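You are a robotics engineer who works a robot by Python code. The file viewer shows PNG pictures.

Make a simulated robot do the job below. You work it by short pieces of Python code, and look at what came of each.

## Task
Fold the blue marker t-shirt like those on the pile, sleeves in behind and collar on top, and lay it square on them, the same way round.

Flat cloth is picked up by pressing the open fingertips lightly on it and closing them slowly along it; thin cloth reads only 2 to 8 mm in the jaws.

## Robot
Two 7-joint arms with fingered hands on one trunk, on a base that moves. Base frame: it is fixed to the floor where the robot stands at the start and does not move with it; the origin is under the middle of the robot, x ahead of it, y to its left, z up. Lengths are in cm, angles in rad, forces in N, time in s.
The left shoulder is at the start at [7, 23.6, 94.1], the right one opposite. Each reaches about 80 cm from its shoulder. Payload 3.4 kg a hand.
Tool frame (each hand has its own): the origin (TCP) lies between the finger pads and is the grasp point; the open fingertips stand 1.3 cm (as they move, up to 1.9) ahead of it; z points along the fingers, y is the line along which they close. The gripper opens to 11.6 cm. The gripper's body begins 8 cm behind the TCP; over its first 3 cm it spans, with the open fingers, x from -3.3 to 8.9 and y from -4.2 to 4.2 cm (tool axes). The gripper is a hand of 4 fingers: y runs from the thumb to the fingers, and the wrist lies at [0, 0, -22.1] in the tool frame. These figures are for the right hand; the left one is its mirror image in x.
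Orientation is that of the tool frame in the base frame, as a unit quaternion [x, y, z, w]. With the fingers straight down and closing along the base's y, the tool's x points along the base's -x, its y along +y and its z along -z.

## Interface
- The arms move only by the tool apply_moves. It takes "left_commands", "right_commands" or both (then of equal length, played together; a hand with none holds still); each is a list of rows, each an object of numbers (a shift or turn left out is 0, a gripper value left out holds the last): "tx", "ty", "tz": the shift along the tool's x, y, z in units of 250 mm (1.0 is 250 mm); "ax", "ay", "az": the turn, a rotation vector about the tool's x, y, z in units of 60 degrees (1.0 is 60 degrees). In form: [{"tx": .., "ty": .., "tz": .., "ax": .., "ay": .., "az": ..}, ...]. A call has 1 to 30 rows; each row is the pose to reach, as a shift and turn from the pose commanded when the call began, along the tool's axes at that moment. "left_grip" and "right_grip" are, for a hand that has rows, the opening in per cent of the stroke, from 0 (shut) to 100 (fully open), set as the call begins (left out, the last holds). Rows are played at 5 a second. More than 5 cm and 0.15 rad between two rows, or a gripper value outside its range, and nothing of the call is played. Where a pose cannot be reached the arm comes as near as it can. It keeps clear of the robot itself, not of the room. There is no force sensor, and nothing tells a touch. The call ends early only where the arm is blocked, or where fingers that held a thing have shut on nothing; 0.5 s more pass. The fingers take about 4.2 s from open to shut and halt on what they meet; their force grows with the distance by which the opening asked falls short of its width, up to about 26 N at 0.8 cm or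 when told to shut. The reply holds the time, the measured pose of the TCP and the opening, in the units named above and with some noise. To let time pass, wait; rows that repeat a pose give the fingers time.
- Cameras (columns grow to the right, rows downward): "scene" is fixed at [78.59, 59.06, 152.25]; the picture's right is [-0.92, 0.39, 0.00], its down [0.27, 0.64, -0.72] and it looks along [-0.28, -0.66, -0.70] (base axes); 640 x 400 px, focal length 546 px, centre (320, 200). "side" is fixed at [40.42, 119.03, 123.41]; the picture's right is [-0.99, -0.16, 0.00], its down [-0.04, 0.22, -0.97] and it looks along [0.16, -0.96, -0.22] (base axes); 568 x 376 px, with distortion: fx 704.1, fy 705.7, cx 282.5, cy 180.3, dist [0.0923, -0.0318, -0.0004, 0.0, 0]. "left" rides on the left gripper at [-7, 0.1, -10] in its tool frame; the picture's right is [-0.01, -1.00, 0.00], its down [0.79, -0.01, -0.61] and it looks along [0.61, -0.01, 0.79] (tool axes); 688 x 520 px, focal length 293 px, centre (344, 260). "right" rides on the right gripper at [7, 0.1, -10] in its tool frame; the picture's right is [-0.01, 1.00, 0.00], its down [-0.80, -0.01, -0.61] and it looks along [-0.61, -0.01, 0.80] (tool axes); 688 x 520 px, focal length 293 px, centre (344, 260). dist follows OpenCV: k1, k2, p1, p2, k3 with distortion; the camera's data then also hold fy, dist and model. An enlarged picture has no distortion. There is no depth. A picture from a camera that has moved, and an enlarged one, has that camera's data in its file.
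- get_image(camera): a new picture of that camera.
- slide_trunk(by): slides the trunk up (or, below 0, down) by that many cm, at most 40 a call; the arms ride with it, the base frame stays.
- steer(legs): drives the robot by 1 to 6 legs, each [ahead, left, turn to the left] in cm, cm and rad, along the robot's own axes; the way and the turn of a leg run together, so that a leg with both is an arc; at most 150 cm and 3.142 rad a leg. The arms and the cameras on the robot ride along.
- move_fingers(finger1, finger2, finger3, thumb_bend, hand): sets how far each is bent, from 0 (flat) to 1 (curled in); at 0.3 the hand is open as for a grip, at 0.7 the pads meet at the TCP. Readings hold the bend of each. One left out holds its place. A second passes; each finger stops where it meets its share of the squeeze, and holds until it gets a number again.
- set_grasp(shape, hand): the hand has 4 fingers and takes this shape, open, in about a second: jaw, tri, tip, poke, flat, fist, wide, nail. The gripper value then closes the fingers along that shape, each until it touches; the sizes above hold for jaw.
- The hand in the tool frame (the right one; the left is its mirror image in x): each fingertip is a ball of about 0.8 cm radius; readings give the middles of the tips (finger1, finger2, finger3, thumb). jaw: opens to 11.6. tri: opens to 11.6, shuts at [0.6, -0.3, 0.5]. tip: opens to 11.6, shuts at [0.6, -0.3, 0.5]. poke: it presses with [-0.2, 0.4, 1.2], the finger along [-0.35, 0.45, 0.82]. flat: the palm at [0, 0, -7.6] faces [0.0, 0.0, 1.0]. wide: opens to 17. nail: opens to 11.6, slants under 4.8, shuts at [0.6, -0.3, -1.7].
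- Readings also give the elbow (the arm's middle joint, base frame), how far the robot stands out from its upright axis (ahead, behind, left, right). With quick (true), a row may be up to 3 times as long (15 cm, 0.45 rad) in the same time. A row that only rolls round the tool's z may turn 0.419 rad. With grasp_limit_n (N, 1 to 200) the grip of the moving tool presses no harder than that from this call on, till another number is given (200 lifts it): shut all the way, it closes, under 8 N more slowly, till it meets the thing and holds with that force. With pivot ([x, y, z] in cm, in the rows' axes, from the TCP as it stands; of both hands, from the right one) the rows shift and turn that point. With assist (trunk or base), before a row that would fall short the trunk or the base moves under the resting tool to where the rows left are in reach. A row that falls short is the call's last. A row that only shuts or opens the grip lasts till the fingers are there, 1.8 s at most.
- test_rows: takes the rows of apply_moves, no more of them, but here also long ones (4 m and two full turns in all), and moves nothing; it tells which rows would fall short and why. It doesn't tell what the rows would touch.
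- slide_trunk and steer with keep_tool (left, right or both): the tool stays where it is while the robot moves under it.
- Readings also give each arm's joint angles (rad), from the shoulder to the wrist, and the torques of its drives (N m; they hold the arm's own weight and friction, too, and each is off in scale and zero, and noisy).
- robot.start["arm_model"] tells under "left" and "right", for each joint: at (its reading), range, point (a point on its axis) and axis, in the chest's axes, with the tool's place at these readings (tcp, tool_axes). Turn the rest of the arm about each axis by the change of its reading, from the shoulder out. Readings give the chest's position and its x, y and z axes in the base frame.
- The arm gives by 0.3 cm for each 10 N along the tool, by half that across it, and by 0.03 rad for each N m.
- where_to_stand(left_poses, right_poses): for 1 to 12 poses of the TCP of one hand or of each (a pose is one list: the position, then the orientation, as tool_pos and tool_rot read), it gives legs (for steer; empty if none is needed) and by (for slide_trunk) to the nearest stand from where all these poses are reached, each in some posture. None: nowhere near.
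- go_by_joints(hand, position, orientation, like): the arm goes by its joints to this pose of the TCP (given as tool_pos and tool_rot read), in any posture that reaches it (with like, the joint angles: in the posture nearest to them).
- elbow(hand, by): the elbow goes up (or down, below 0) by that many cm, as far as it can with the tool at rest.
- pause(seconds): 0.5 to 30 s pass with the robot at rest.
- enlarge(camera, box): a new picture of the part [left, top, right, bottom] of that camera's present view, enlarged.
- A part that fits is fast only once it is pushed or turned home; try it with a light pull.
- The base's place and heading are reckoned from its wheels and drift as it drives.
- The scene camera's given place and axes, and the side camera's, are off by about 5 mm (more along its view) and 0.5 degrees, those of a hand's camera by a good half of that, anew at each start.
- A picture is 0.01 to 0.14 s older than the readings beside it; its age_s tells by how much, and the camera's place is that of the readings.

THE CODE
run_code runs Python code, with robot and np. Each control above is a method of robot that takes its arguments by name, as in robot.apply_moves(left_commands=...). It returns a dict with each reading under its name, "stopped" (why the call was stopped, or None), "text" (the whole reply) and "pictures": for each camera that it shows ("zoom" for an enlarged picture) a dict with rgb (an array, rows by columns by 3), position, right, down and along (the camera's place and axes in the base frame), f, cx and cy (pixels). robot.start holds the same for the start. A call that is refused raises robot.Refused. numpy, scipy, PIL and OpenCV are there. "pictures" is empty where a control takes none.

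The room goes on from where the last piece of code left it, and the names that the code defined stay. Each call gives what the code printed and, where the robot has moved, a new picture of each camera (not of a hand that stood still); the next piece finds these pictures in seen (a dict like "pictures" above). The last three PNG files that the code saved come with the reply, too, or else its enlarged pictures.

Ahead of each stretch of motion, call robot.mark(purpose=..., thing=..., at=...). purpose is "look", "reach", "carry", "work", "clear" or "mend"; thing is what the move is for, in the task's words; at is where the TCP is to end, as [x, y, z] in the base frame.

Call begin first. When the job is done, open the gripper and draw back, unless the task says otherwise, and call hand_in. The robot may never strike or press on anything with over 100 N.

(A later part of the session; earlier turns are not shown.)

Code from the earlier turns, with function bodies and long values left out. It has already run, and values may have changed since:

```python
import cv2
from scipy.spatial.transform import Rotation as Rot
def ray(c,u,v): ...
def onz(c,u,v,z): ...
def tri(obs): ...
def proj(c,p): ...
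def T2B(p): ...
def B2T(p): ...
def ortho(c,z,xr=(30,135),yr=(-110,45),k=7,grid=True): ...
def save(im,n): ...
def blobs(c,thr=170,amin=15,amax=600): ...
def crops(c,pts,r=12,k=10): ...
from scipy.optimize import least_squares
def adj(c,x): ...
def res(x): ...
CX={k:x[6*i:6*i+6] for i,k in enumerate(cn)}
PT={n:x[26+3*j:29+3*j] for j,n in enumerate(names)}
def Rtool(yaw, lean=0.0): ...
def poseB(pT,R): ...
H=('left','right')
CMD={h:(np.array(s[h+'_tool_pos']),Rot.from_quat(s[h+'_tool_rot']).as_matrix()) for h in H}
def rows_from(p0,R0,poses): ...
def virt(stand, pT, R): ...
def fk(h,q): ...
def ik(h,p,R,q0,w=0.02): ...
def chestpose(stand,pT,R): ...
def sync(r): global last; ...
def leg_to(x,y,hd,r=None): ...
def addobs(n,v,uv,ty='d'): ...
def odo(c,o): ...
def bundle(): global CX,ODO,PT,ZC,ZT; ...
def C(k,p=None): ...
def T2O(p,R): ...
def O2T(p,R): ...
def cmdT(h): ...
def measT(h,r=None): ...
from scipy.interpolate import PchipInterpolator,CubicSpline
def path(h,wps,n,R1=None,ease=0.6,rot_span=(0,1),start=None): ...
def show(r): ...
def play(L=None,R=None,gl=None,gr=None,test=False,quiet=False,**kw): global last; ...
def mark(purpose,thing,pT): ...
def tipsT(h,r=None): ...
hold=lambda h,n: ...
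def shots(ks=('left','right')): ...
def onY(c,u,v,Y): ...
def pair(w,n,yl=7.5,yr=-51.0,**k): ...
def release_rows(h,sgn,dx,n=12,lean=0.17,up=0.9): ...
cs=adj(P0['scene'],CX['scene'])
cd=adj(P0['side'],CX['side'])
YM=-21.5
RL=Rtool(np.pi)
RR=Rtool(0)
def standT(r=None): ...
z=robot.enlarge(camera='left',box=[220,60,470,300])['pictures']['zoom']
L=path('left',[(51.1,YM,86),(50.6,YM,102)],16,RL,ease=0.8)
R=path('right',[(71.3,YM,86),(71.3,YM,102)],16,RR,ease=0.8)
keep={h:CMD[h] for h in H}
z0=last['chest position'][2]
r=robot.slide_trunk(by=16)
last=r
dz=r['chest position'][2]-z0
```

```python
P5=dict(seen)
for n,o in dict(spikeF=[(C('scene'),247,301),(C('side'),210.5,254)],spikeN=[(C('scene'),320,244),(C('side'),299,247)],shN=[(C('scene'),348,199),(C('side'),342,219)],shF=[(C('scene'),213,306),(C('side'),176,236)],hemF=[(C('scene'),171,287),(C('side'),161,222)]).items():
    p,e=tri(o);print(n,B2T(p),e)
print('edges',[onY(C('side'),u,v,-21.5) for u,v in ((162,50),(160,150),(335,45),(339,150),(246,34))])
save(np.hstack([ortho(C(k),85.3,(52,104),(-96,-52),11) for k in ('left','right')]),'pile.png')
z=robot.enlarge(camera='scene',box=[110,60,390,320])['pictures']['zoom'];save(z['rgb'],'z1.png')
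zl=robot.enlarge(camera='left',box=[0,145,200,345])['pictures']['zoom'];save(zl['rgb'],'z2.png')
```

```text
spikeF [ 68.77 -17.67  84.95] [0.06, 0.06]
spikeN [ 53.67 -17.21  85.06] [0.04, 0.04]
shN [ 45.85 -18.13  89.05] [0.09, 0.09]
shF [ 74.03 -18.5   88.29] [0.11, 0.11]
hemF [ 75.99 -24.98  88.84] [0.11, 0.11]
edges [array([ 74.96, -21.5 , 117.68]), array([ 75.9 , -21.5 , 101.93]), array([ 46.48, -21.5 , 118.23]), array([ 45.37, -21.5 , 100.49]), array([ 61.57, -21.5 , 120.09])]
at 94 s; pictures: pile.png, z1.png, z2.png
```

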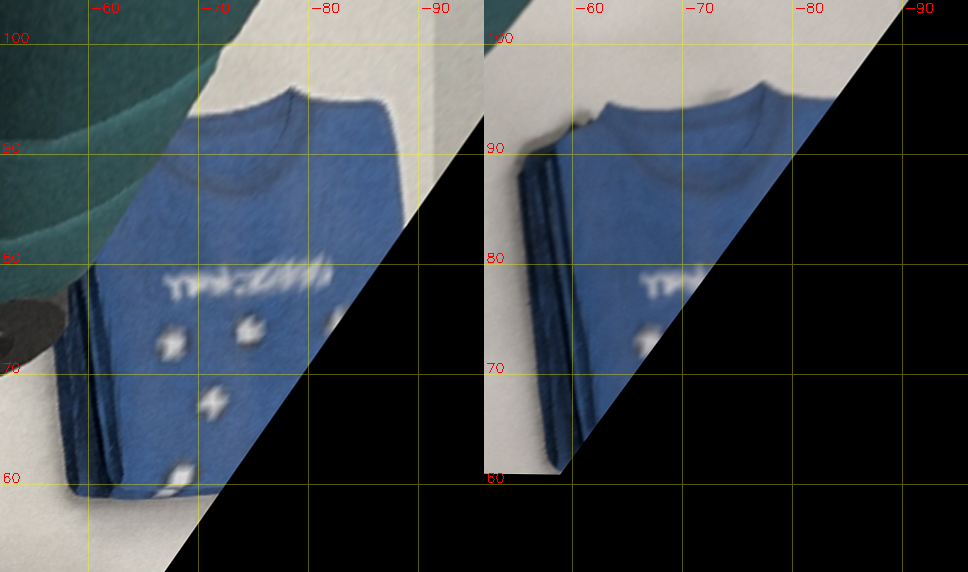

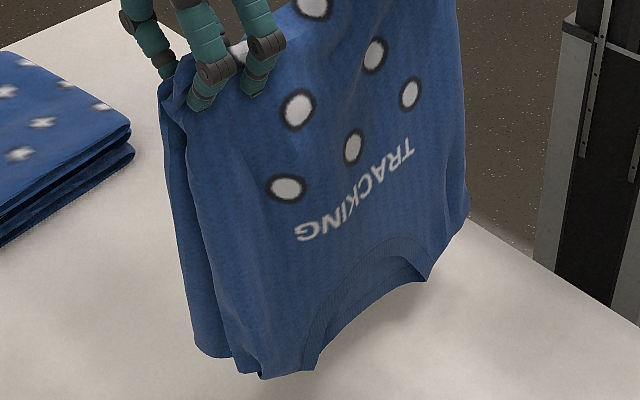

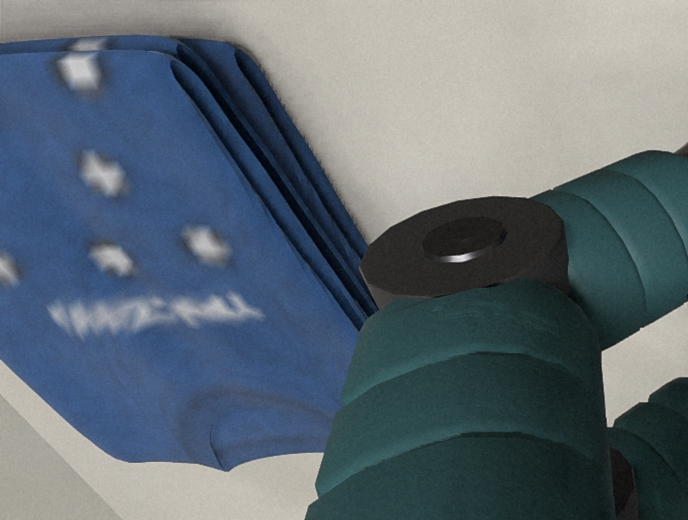

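```python
for n,(u,v) in dict(bin=(325,206),leg=(479,236),chair=(506,267),cab=(312,207)).items(): print(n,B2T(onz(cd,u,v,0)))
print('scene legs',[B2T(onz(cs,u,v,0)) for u,v in ((277,19),(330,43),(363,42),(75,3))])
PA=np.radians(7.3);PN=np.array([61.0,-76.0,0]);U=np.array([np.cos(PA),np.sin(PA),0]);V=np.array([-np.sin(PA),np.cos(PA),0])
HW=10.35
def both(c,yaw,lean):
    # c: middle between the hands; yaw: direction the collar face looks; lean: fingers toward that direction
    Rz=Rot.from_euler('z',yaw).as_matrix();v=Rz@np.array([0,1.,0])
    return (np.array(c)+HW*v,Rz@Rtool(np.pi/2,lean)),(np.array(c)-HW*v,Rz@Rtool(-np.pi/2,lean))
st0=standT();print(st0)
def revirt(stand,p,Rm):
    # pose relative to a planned stand -> same pose relative to the present stand (table frame)
    p1,R1=virt(stand,p,Rm);Rz=Rot.from_euler('z',st0[2]).as_matrix()
    return Rz@p1+[st0[0],st0[1],st0[3]],Rz@R1
stand=(*(PN-31*U)[:2],PA,st0[3]);print(stand)
seq=[both((60.9+2*t,-21.5+2*t,118+4.5*t),np.pi/2+(st0[2]-np.pi/2)*t,0.25*t) for t in np.linspace(0.1,1,10)]
for u,z,le in ((25,122.5,0.45),(38,121,0.6),(38,118,0.6),(30,112,0.55),(20,102,0.45),(10,93,0.35),(3,88,0.25),(-2,93,-0.15)):
    a,b=both(PN+u*U+[0,0,z],PA,le);seq.append((revirt(stand,*a),revirt(stand,*b)))
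play([a for a,b in seq],[b for a,b in seq],test=True)
```

```text
bin [ -58.31 -336.15    0.  ]
leg [-122.88 -252.87    0.  ]
chair [-109.44 -204.22    0.  ]
cab [ -49.23 -335.93    0.  ]
scene legs [array([-110.24, -202.88,    0.  ]), array([-110.75, -161.26,    0.  ]), array([-124.14, -148.67,    0.  ]), array([ -39.62, -308.07,    0.  ])]
(np.float64(16.007009922641107), np.float64(-21.46258129223794), np.float64(0.04046361288011526), 38.02999999999999)
(np.float64(30.25127227970908), np.float64(-79.93900286664187), np.float64(0.12740903539558607), 38.02999999999999)
['every row is in reach']
at 97 s; pictures: scene, side
```

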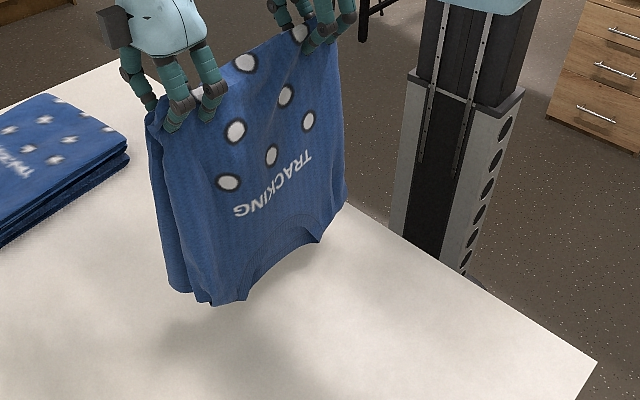

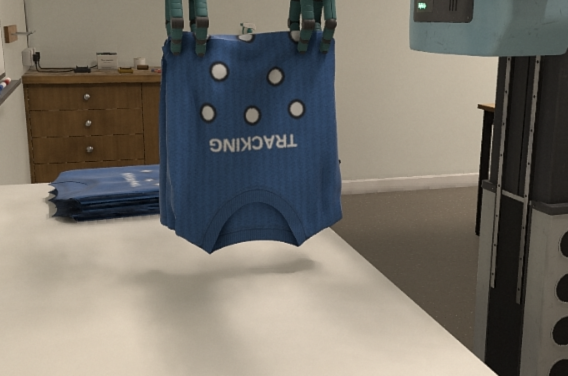

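```python
n=24;t=np.arange(1,n+1)/n;t=3*t*t-2*t**3
c0_=(cmdT('left')[0]+cmdT('right')[0])/2
seq=[both(c0_+np.array([2.0,1.8,4.6])*x,np.pi/2+(st0[2]-np.pi/2)*x,0.2*x) for x in t]
print(seq[0][0][0],cmdT('left')[0],seq[0][1][0],cmdT('right')[0])
L=[a for a,b in seq];R=[b for a,b in seq]
if play(L,R,test=True):
    mark('carry','folded blue marker t-shirt, to the pile',PN+3*U+HW*V+[0,0,88])
    r=play(L,R)
```

```text
[ 50.61 -21.41 118.1 ] [ 50.6  -21.5  118.08] [ 71.31 -21.57 118.1 ] [ 71.3  -21.5  118.08]
['every row is in reach']
t 106.2 stopped None
left at [ 62.5   -9.38 122.77] err [-0.03 -0.02  0.09] rot [0.13 0.09 0.08] open 1.54 bend [0.68, 0.69, 0.7, 0.67]
   tq [14.12, -0.79, 6.17, -3.23, -0.18, 0.15, -0.13] q [2.32, 0.557, -2.039, 1.841, -1.161, 1.318, 1.127]
   tips [[-1.86, 1.16, 0.2], [1.95, 1.14, 0.26], [1.84, -0.93, 0.2], [-1.96, -0.84, 0.19]]
right at [ 63.28 -30.12 122.75] err [-0.09 -0.08  0.07] rot [-0.11  0.21  0.22] open 0.61 bend [0.6, 0.67, 0.72, 0.7]
   tq [12.08, 0.07, 7.08, -4.46, -0.23, 0.09, 0.05] q [2.208, 0.599, -1.911, 1.841, 1.897, -1.401, 1.147]
   tips [[1.89, 2.26, 0.34], [-1.81, 1.42, 0.18], [-1.89, -0.75, -0.06], [1.78, 0.26, 0.22]]
at 106 s; pictures: scene, right, left, side
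```

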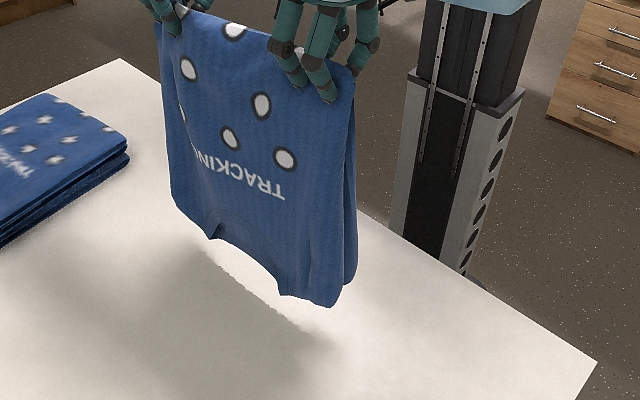

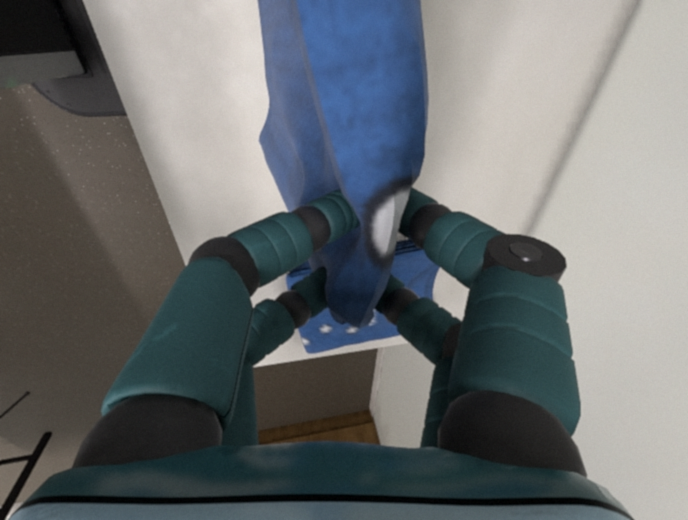

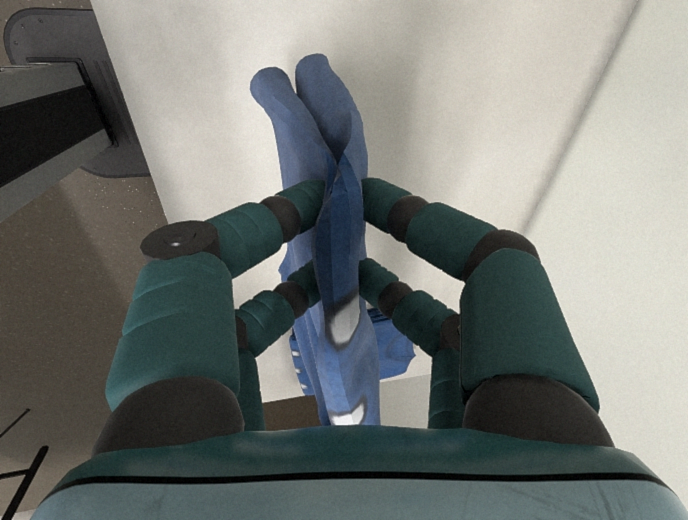

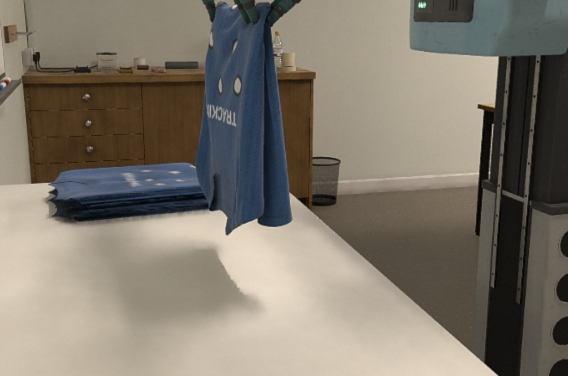

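```python
g,Rg=T2O(PN-32*U,Rot.from_euler('z',PA).as_matrix());leg=leg_to(g[0],g[1],np.arctan2(Rg[1,0],Rg[0,0]));print(leg)
b0=last['robot x, y, heading'];keep=dict(CMD)
r=robot.steer(legs=[leg]);sync(r);show(r);print(standT())
```

```text
[8.295137055479586, -59.526964955934524, 0.08694542251547072]
t 113.6 stopped None
left at [ 74.32 -61.97 122.75] err [0. 0. 0.] rot [0. 0. 0.] open 1.51 bend [0.68, 0.69, 0.7, 0.67]
   tq [13.24, -0.11, 5.91, -3.88, -0.23, 0.14, -0.17] q [2.32, 0.557, -2.037, 1.845, -1.161, 1.316, 1.127]
   tips [[-1.86, 1.16, 0.2], [1.95, 1.14, 0.26], [1.84, -0.93, 0.2], [-1.96, -0.84, 0.19]]
right at [ 76.97 -82.54 122.74] err [0. 0. 0.] rot [0. 0. 0.] open 0.58 bend [0.6, 0.67, 0.72, 0.7]
   tq [12.4, -0.29, 7.16, -4.17, -0.25, 0.09, 0.05] q [2.21, 0.602, -1.911, 1.848, 1.894, -1.398, 1.154]
   tips [[1.89, 2.26, 0.34], [-1.81, 1.42, 0.18], [-1.89, -0.75, -0.06], [1.78, 0.14, 0.29]]
(np.float64(28.92939348341293), np.float64(-78.11427238004478), np.float64(0.1284636128801153), 38.08)
at 114 s; pictures: scene, right, left, side
```

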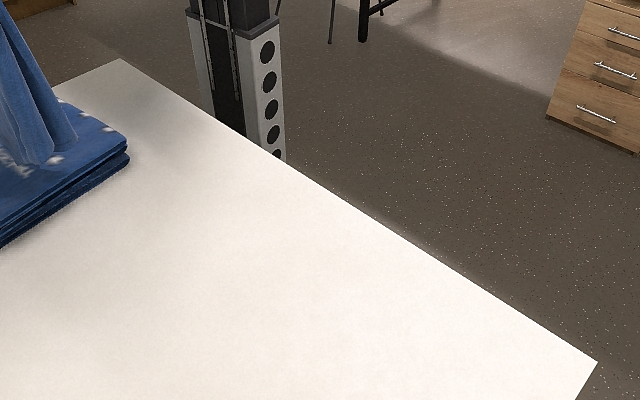

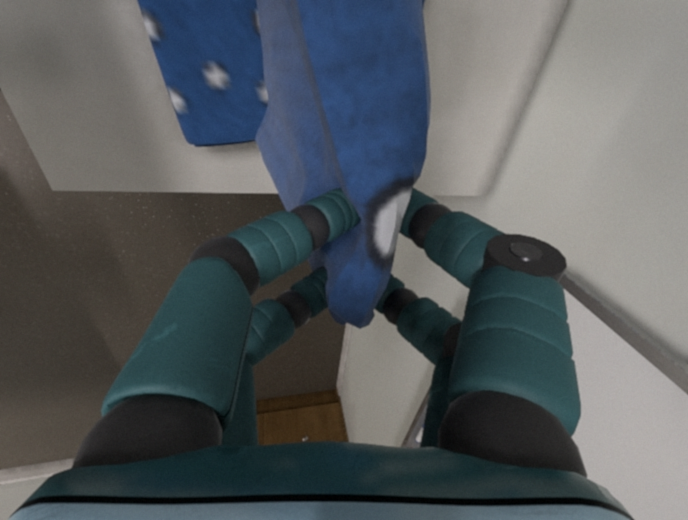

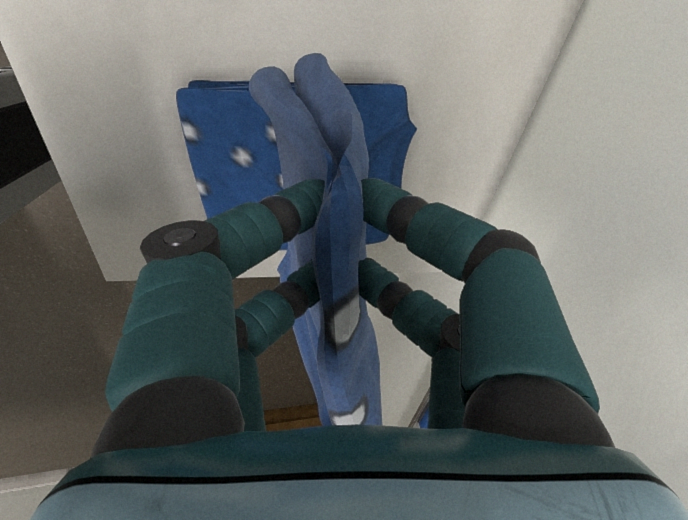

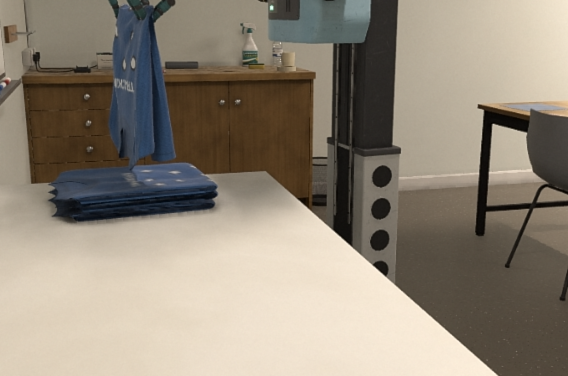

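```python
P6=dict(seen)
print(blobs(P6['left'],105,15,400));print(blobs(P6['right'],100,15,400))
print(proj(C('left'),[PT['tabF'],PT['p2'],PT['p1']]),proj(C('right'),[PT['tabF'],PT['p3']]))
a=crops(P6['left'],[(104,281),(240,156),(417,129),(176,92),(47,140)]);b=crops(P6['right'],[(52,190),(215,75),(190,145),(250,193),(12,110)])
save(np.vstack([a,b]),'crops.png')
```

```text
[(np.float64(271.6), np.float64(132.6), np.int32(54)), (np.float64(242.0), np.float64(156.6), np.int32(147)), (np.float64(281.3), np.float64(180.2), np.int32(19)), (np.float64(350.5), np.float64(329.4), np.int32(70)), (np.float64(350.4), np.float64(417.5), np.int32(349)), (np.float64(609.1), np.float64(499.5), np.int32(18)), (np.float64(601.2), np.float64(506.9), np.int32(40)), (np.float64(590.1), np.float64(506.2), np.int32(36)), (np.float64(616.8), np.float64(511.5), np.int32(106)), (np.float64(559.9), np.float64(516.0), np.int32(19)), (np.float64(589.1), np.float64(516.2), np.int32(63)), (np.float64(604.4), np.float64(516.1), np.int32(34))]
[(np.float64(75.8), np.float64(67.1), np.int32(16)), (np.float64(215.8), np.float64(76.2), np.int32(252)), (np.float64(264.4), np.float64(93.8), np.int32(72)), (np.float64(583.7), np.float64(287.0), np.int32(44)), (np.float64(418.9), np.float64(435.8), np.int32(63)), (np.float64(602.2), np.float64(516.2), np.int32(286))]
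[[106.44 278.77  58.08]
 [242.25 154.46  44.46]
 [275.86 130.55  43.12]] [[ 47.79 185.22  46.06]
 [215.69  70.9   37.77]]
at 114 s; pictures: crops.png
```

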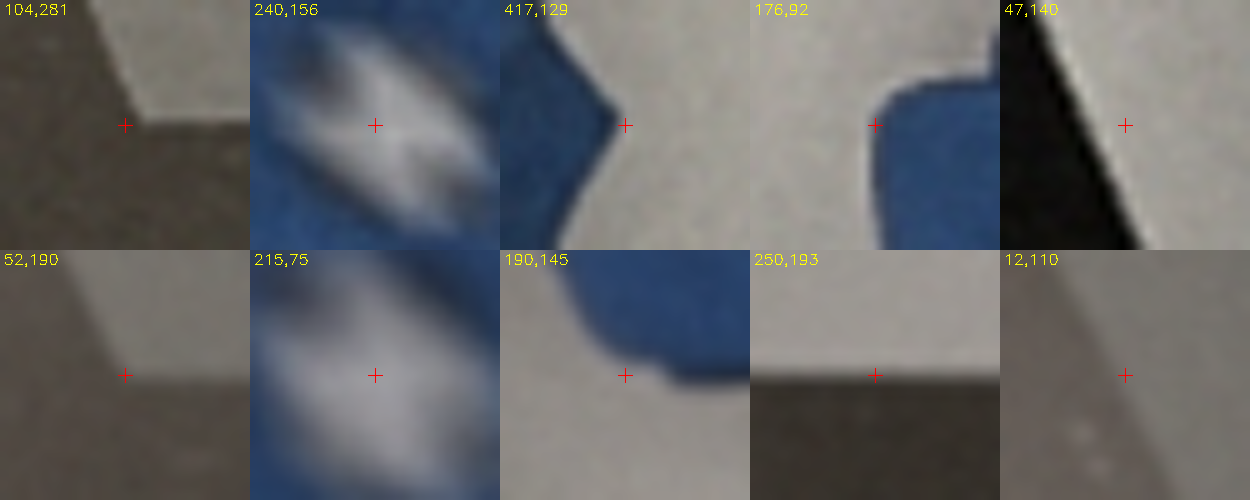

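```python
ODO1=ODO.copy()
ob=[('left',PT['tabF'],(105.6,280.8)),('left',PT['p2'],(241.3,156.2)),('right',PT['tabF'],(51.8,190.3)),('right',PT['p3'],(215.8,76.2))]
def f(o):
    cc={k:odo(adj(P6[k],CX[k]),o) for k in H};r=[]
    for k,p,uv in ob: r+=list(proj(cc[k],p)[0,:2]-uv)
    r.append((B2T(onz(cc['left'],43.8,140,80.1))[0]-39.7)*5)
    r.append((B2T(onz(cc['right'],250,193.2,80.1))[1]+98.5)*5)
    return r
so=least_squares(f,ODO);print(ODO,so.x,np.degrees(so.x[2]),so.fun)
ODO=so.x
print(cmdT('left')[0],cmdT('right')[0],standT())
ims=[]
for k in H:
    im=ortho(C(k,P6),85.2,(52,104),(-100,-52),12)
    pts=np.array([PN+u*U+v*V for u,v in ((0,13.8),(35,13.8),(35,-13.8),(0,-13.8))])
    cv2.polylines(im,[np.stack([(-52-pts[:,1])*12,(104-pts[:,0])*12],1).astype('i4')],True,(255,0,0),1);ims.append(im)
save(np.hstack(ims),'pile.png')
print('hem L',B2T(tri([(C('left',P6),268,70),(C('side',P6),166,160)])[0]),'sh L',B2T(tri([(C('left',P6),311,57),(C('side',P6),143,158)])[0]))
z=robot.enlarge(camera='side',box=[30,60,240,235])['pictures']['zoom'];save(z['rgb'],'z1.png')
```

```text
[ 0.25  0.24 -0.  ] [ 0.45  1.46 -0.01] -0.4484150006292195 [ 2.3   0.8   0.02  1.76 -1.51 -0.62 -0.32 -0.49 -0.08 -1.11]
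[ 74.55 -61.48 122.75] [ 77.06 -82.07 122.74] (np.float64(29.04711798840865), np.float64(-77.29430076676464), np.float64(0.12115338083431726), 38.08)
hem L [ 71.58 -58.09  92.81] sh L [ 76.32 -56.3   93.82]
at 117 s; pictures: pile.png, z1.png
```

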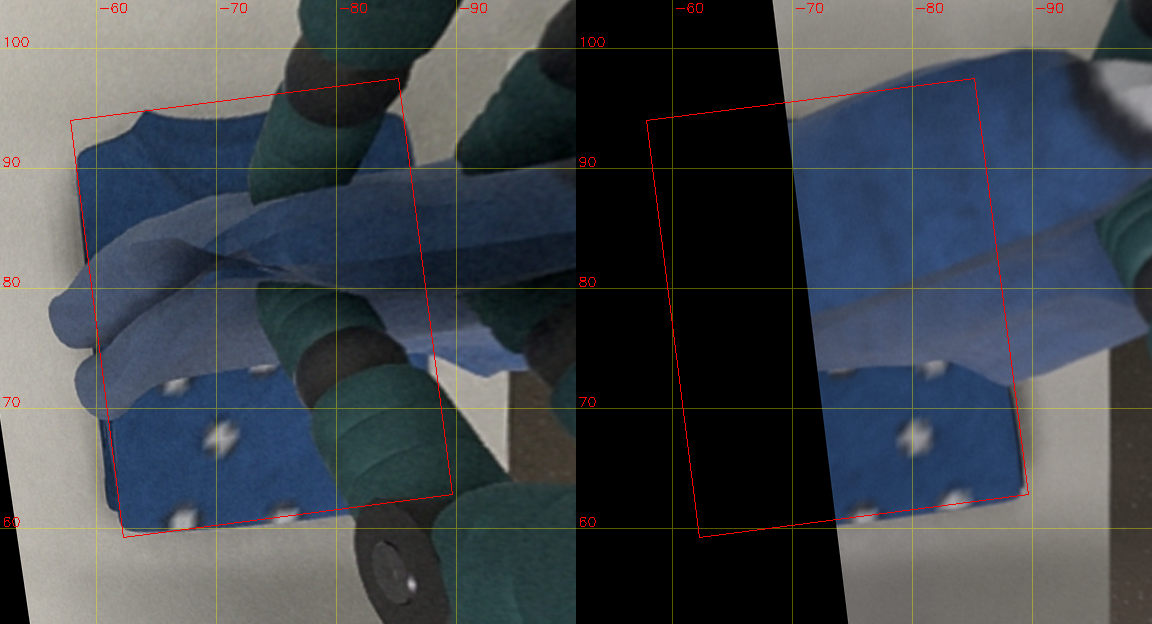

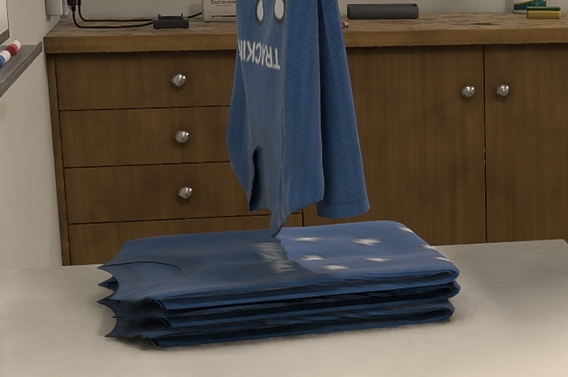

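```python
def sweep(wps,n,ease=0.7):
    # wps: (u, v, z, lean) of the middle between the hands, in the pile's frame
    global CUR
    P=np.array([CUR]+list(wps),float);d=np.r_[0,np.cumsum(np.linalg.norm(np.diff(P[:,:3],axis=0),axis=1))];d/=d[-1]
    f=PchipInterpolator(d,P);t=np.arange(1,n+1)/n;x=(1-ease)*t+ease*(3*t*t-2*t**3)
    seq=[both(PN+a*U+b*V+[0,0,z],PA,le) for a,b,z,le in f(x)]
    return [a for a,b in seq],[b for a,b in seq],tuple(P[-1])
c=(cmdT('left')[0]+cmdT('right')[0])/2
CUR=((c-PN)@U,(c-PN)@V,c[2],0.2);print(CUR)
L,R,end=sweep([(30,0.5,122.2,0.45),(37.5,0.1,120.5,0.58),(39,0.1,116.8,0.6)],22,ease=0.9)
print(L[0][0],cmdT('left')[0],R[0][0],cmdT('right')[0])
if play(L,R,test=True):
    r=play(L,R);CUR=end
z=robot.enlarge(camera='side',box=[0,60,240,235])['pictures']['zoom'];save(z['rgb'],'z1.png')
```

```text
(np.float64(15.222754887465742), np.float64(2.311300306232154), np.float64(122.745), 0.2)
[ 74.76 -61.52 122.74] [ 74.55 -61.48 122.75] [ 77.39 -82.05 122.74] [ 77.06 -82.07 122.74]
['every row is in reach']
t 124.8 stopped None
left at [ 98.45 -60.68 116.82] err [0.1  0.   0.02] rot [-0.11  0.14  0.08] open 1.42 bend [0.69, 0.7, 0.7, 0.67]
   tq [19.1, 0.47, 5.0, -4.09, -0.41, -0.1, -0.13] q [1.927, 0.168, -2.133, 1.033, -1.478, 0.935, 0.916]
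   tips [[-1.86, 1.09, 0.22], [1.88, 1.03, 0.16], [1.88, -0.99, 0.32], [-1.96, -0.84, 0.19]]
right at [101.01 -81.24 116.8 ] err [ 0.03 -0.03  0.  ] rot [0.11 0.02 0.14] open 0.55 bend [0.6, 0.66, 0.72, 0.7]
   tq [17.3, 0.51, 6.8, -4.1, -0.45, 0.38, 0.03] q [1.868, 0.325, -1.993, 1.11, 1.525, -0.977, 0.852]
   tips [[1.95, 2.38, 0.48], [-1.91, 1.49, 0.22], [-1.82, -0.54, -0.05], [1.81, 0.34, 0.18]]
at 125 s; pictures: scene, right, left, side, z1.png
```

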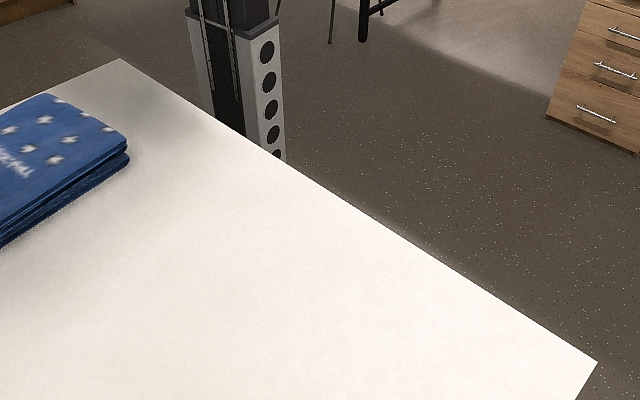

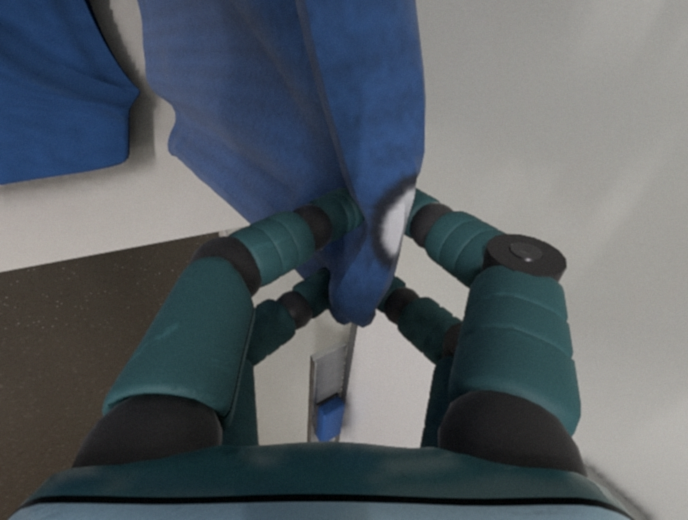

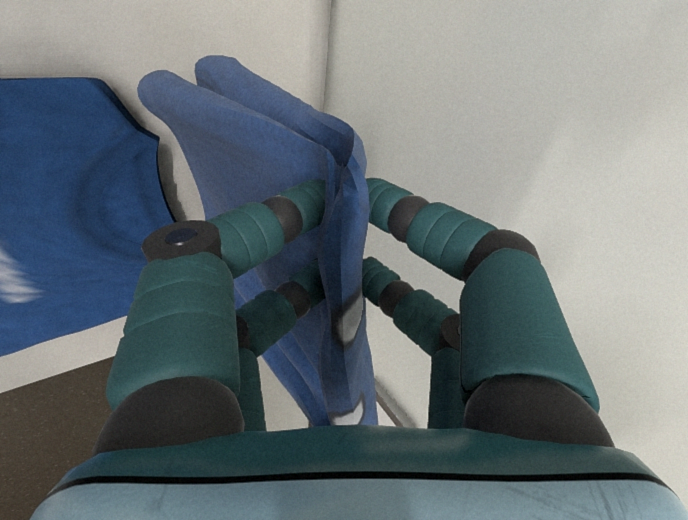

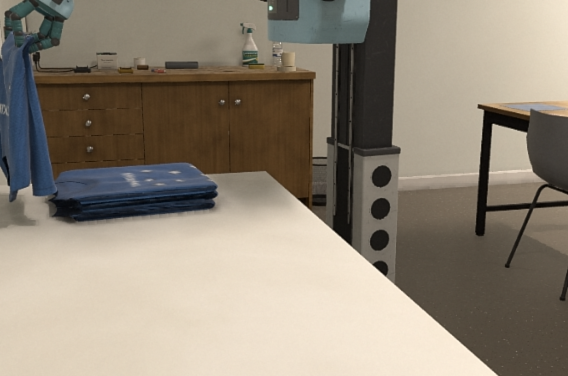

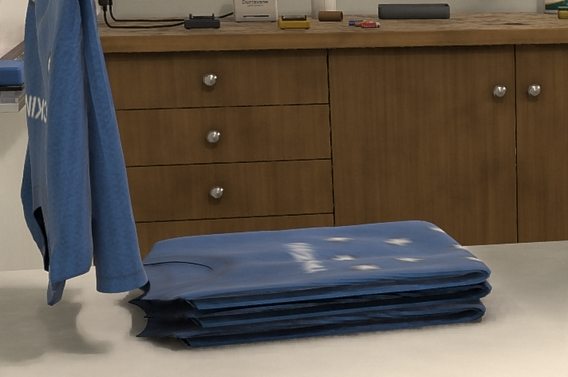

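```python
L,R,end=sweep([(37.8,0.1,114.0,0.6),(32.5,0.1,112.0,0.57),(26.5,0.1,107.5,0.52),(19.5,0.1,101.2,0.45)],18,ease=0.5)
if play(L,R,test=True):
    r=play(L,R);CUR=end
z=robot.enlarge(camera='side',box=[0,60,240,235])['pictures']['zoom'];save(z['rgb'],'z1.png')
```

```text
['every row is in reach']
t 129.0 stopped None
left at [ 79.06 -63.2  101.24] err [ 0.04 -0.05  0.04] rot [ 0.16 -0.16 -0.09] open 1.42 bend [0.69, 0.69, 0.7, 0.67]
   tq [14.89, 0.38, 5.88, -1.34, -0.3, 0.19, -0.17] q [1.829, 0.419, -2.199, 1.869, -2.021, 0.981, 1.66]
   tips [[-1.86, 1.09, 0.22], [1.88, 1.03, 0.16], [1.91, -0.91, 0.34], [-1.96, -0.84, 0.19]]
right at [ 81.59 -83.75 101.23] err [-0.05 -0.06  0.03] rot [-0.01  0.02  0.04] open 0.55 bend [0.6, 0.66, 0.72, 0.7]
   tq [13.09, 0.3, 7.16, -1.53, -0.29, 0.03, 0.01] q [1.812, 0.595, -2.19, 1.936, 1.066, -0.974, 1.546]
   tips [[1.95, 2.38, 0.48], [-1.88, 1.33, 0.13], [-1.82, -0.54, -0.05], [1.81, 0.34, 0.18]]
at 129 s; pictures: scene, right, left, side, z1.png
```

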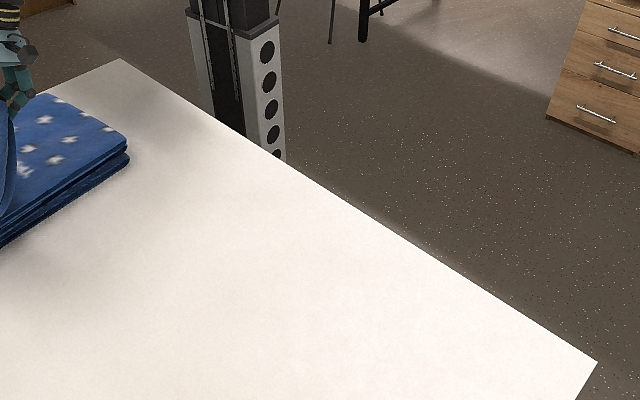

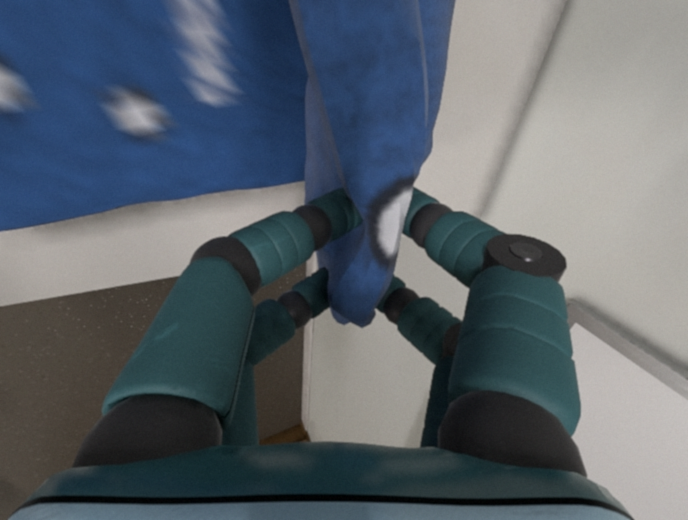

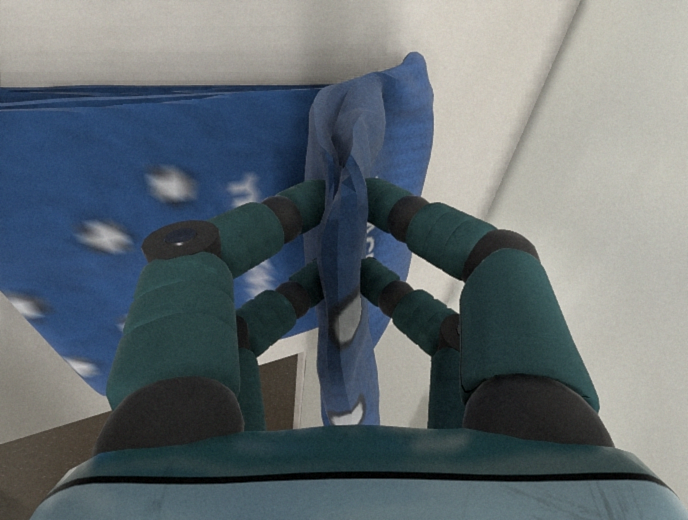

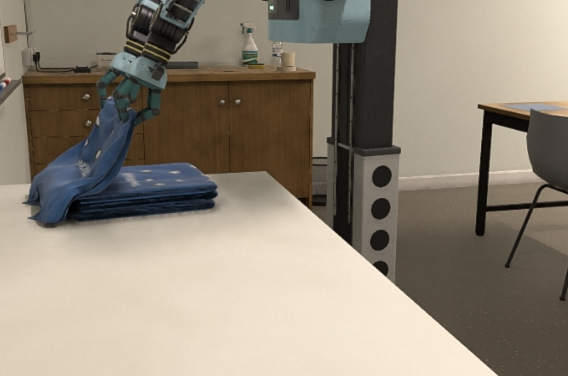

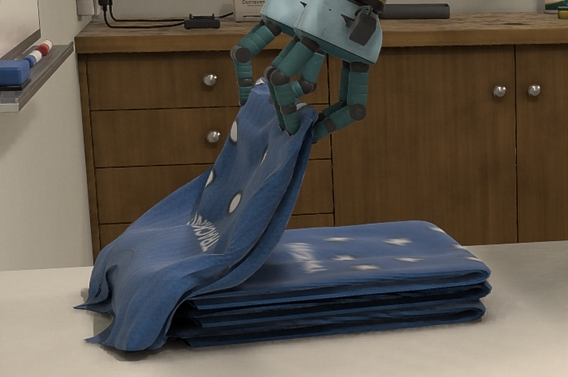

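```python
L,R,end=sweep([(12,0.1,94.3,0.37),(7,0.1,90.3,0.3),(3.6,0.1,88.6,0.25)],16,ease=0.7)
if play(L,R,test=True):
    r=play(L,R);CUR=end
z=robot.enlarge(camera='side',box=[20,110,260,240])['pictures']['zoom'];save(z['rgb'],'z1.png')
z=robot.enlarge(camera='scene',box=[0,50,200,260])['pictures']['zoom'];save(z['rgb'],'z2.png')
```

```text
['every row is in reach']
t 135.9 stopped None
left at [ 63.34 -65.21  88.68] err [ 0.1  -0.03  0.08] rot [ 0.06 -0.23  0.18] open 1.39 bend [0.68, 0.69, 0.7, 0.67]
   tq [10.12, -0.19, 4.16, 2.99, 0.27, 0.13, -0.07] q [1.494, 0.4, -2.274, 2.046, -2.32, 1.059, 1.983]
   tips [[-1.88, 1.21, 0.28], [1.92, 1.03, 0.18], [1.9, -0.88, 0.24], [-1.93, -0.78, 0.24]]
right at [ 65.83 -85.7   88.68] err [-0.04  0.01  0.08] rot [-0.   -0.13  0.07] open 0.52 bend [0.6, 0.67, 0.72, 0.7]
   tq [8.62, 0.94, 5.09, 2.72, 0.31, 0.14, 0.02] q [1.419, 0.644, -2.22, 2.121, 0.728, -1.079, 1.805]
   tips [[1.88, 2.19, 0.46], [-1.88, 1.33, 0.13], [-1.91, -0.78, 0.0], [1.71, 0.33, 0.32]]
at 136 s; pictures: scene, right, left, side, z1.png, z2.png
```

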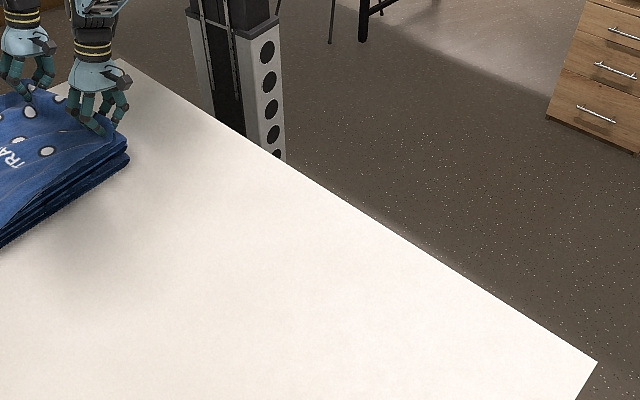

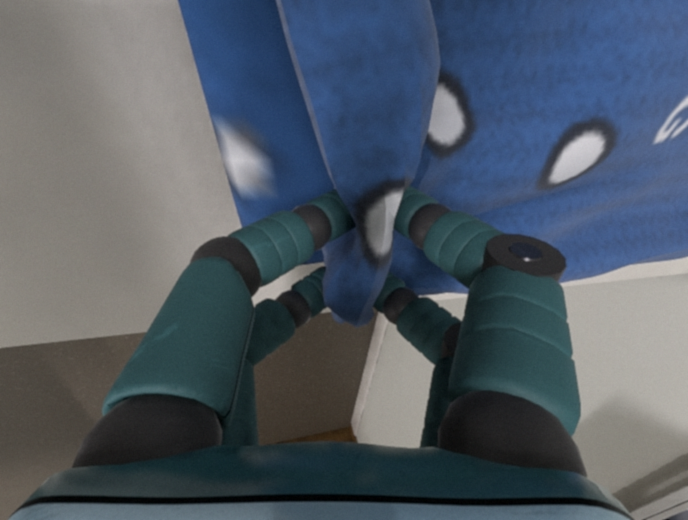

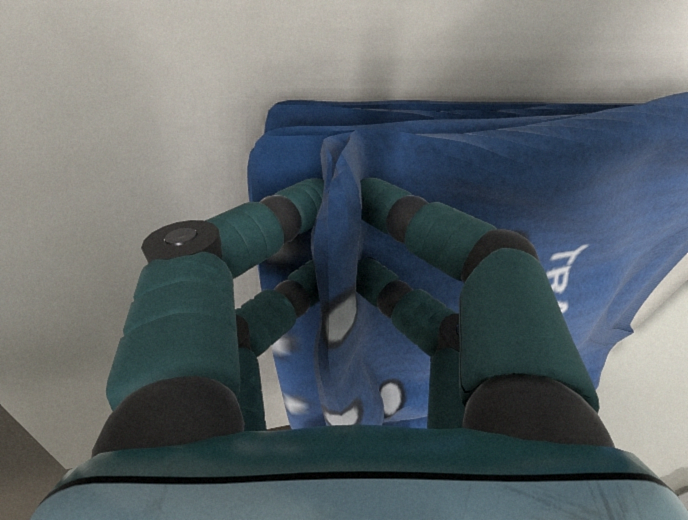

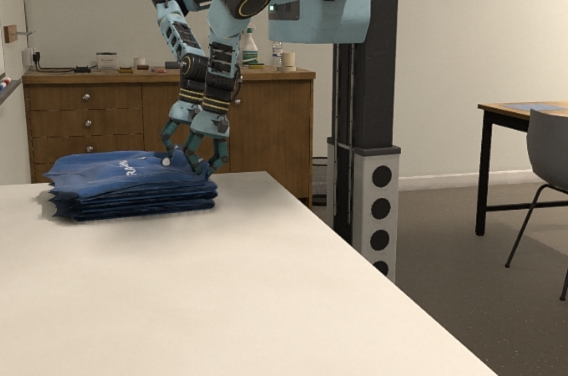

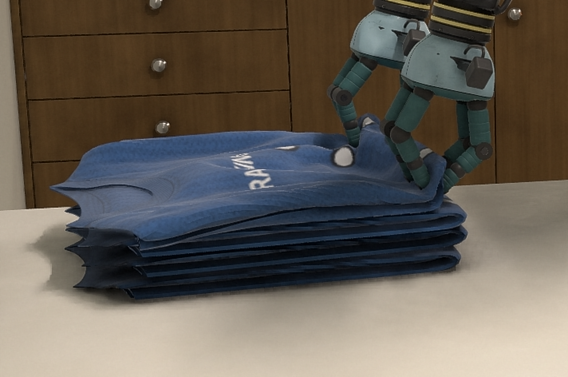

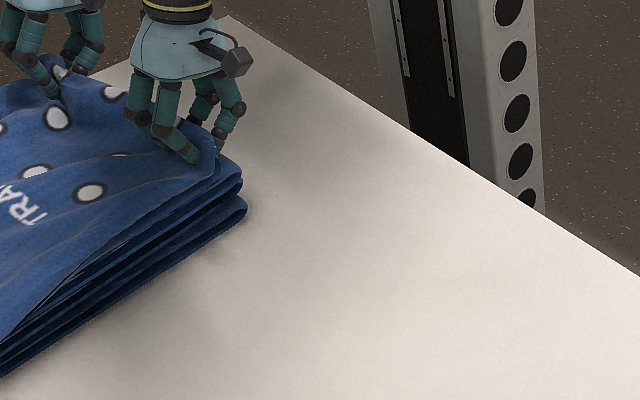

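```python
def uv_(p):
    q=B2T(p)-PN;return np.array([q@U,q@V,q[2]]).round(1)
def zc(k,z,pics=None):
    c=C(k,pics);d={a:b for a,b in c.items() if a not in('dist','fy')};d.update(f=z['f'],cx=z['cx']-0.5,cy=z['cy']-0.5,rgb=z['rgb']);return d
zs=robot.enlarge(camera='side',box=[30,135,150,225])['pictures']['zoom'];save(zs['rgb'],'z1.png')
def pileortho(k,z,pics=None):
    im=ortho(C(k,pics),z,(52,104),(-100,-52),10)
    pts=np.array([PN+u*U+v*V for u,v in ((0,13.8),(35,13.8),(35,-13.8),(0,-13.8))])
    cv2.polylines(im,[np.stack([(-52-pts[:,1])*10,(104-pts[:,0])*10],1).astype('i4')],True,(255,0,0),1);return im
save(np.hstack([pileortho(k,87) for k in ('scene','left','right')]),'pile.png')
print('dot d7',uv_(tri([(C('scene'),30,112),(C('right'),446,112)])[0]),tri([(C('scene'),30,112),(C('right'),446,112)])[1])
print('spike L',uv_(tri([(C('side'),48,200.5),(C('left'),634,332)])[0]),tri([(C('side'),48,200.5),(C('left'),634,332)])[1],'or',uv_(tri([(C('side'),42,174),(C('left'),634,332)])[0]),tri([(C('side'),42,174),(C('left'),634,332)])[1])
```

```text
dot d7 [ 7.7 -5.7 87.8] [0.01, 0.01]
spike L [36.  -6.7 83.7] [3.17, 3.17] or [36.4 -7.4 86.7] [0.02, 0.02]
at 136 s; pictures: z1.png, pile.png
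```

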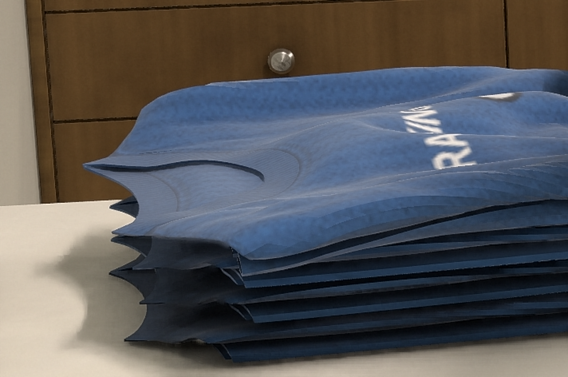

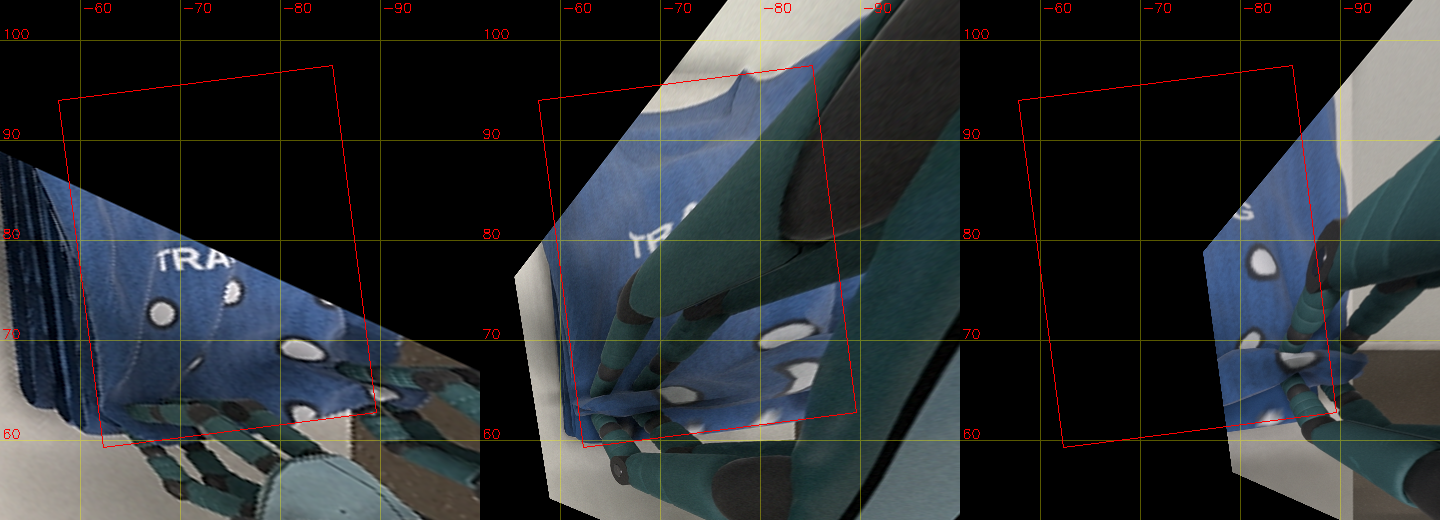

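```python
L,R,end=sweep([(2.6,0.2,88.4,0.25)],3,ease=0.8)
r=play(L,R,quiet=True);CUR=end
def far_tip(le,y): return np.array([y*np.cos(le)+0.4*np.sin(le),y*np.sin(le)-0.4*np.cos(le)])
tip0=np.array([CUR[0],CUR[2]])+far_tip(0.25,0.8);seq=[]
for i in range(1,13):
    x=i/12;le=0.25-0.33*x;tip=tip0+[-1.0*x*x,0.25*x]
    u,z=tip-far_tip(le,0.8+3.5*x);seq.append((u,z,le))
u0,z0,le=seq[-1]
for du,dz in ((0.8,0.45),(1.5,1.3),(1.9,2.8),(2.0,5.0),(2.0,7.0)): seq.append((u0-du,z0+dz,le-0.03*du))
print(np.array(seq))
ps=[both(PN+u*U+0.2*V+[0,0,z],PA,le) for u,z,le in seq];L=[a for a,b in ps];R=[b for a,b in ps]
if play(L,R,test=True):
    mark('clear','folded blue marker t-shirt, let go on the pile',L[-1][0])
    r=play(L,R,60,60);CUR=(seq[-1][0],0.2,seq[-1][1],seq[-1][2])
z=robot.enlarge(camera='side',box=[20,110,260,240])['pictures']['zoom'];save(z['rgb'],'z1.png')
z=robot.enlarge(camera='scene',box=[0,50,200,260])['pictures']['zoom'];save(z['rgb'],'z2.png')
```

```text
[[ 2.31 88.38  0.22]
 [ 2.01 88.38  0.2 ]
 [ 1.69 88.39  0.17]
 [ 1.36 88.42  0.14]
 [ 1.01 88.46  0.11]
 [ 0.65 88.52  0.08]
 [ 0.27 88.59  0.06]
 [-0.11 88.68  0.03]
 [-0.51 88.79  0.  ]
 [-0.93 88.91 -0.03]
 [-1.35 89.05 -0.05]
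 [-1.78 89.2  -0.08]
 [-2.58 89.65 -0.1 ]
 [-3.28 90.5  -0.12]
 [-3.68 92.   -0.14]
 [-3.78 94.2  -0.14]
 [-3.78 96.2  -0.14]]
['every row is in reach']
t 142.1 stopped None
left at [ 56.   -66.04  96.11] err [ 0.09 -0.03 -0.09] rot [ 0.04 -0.01  0.3 ] open 6.93 bend [0.46, 0.46, 0.46, 0.46]
   tq [12.3, 0.35, 5.35, 1.61, 0.04, 0.17, 0.01] q [1.58, 0.541, -2.087, 2.187, -1.73, 1.14, 1.663]
   tips [[-1.93, 4.33, 0.43], [1.93, 4.34, 0.43], [1.97, -4.32, 0.5], [-1.8, -4.34, 0.41]]
right at [ 58.57 -86.55  96.16] err [ 0.03 -0.   -0.04] rot [-0.07 -0.08  0.05] open 6.9 bend [0.46, 0.46, 0.46, 0.47]
   tq [9.1, 0.75, 5.87, 1.86, 0.27, 0.1, -0.05] q [1.525, 0.757, -2.056, 2.264, 1.344, -1.21, 1.52]
   tips [[1.93, 4.36, 0.53], [-1.88, 4.24, 0.36], [-1.9, -4.34, 0.36], [1.95, -4.31, 0.4]]
at 142 s; pictures: scene, right, left, side, z1.png, z2.png
```

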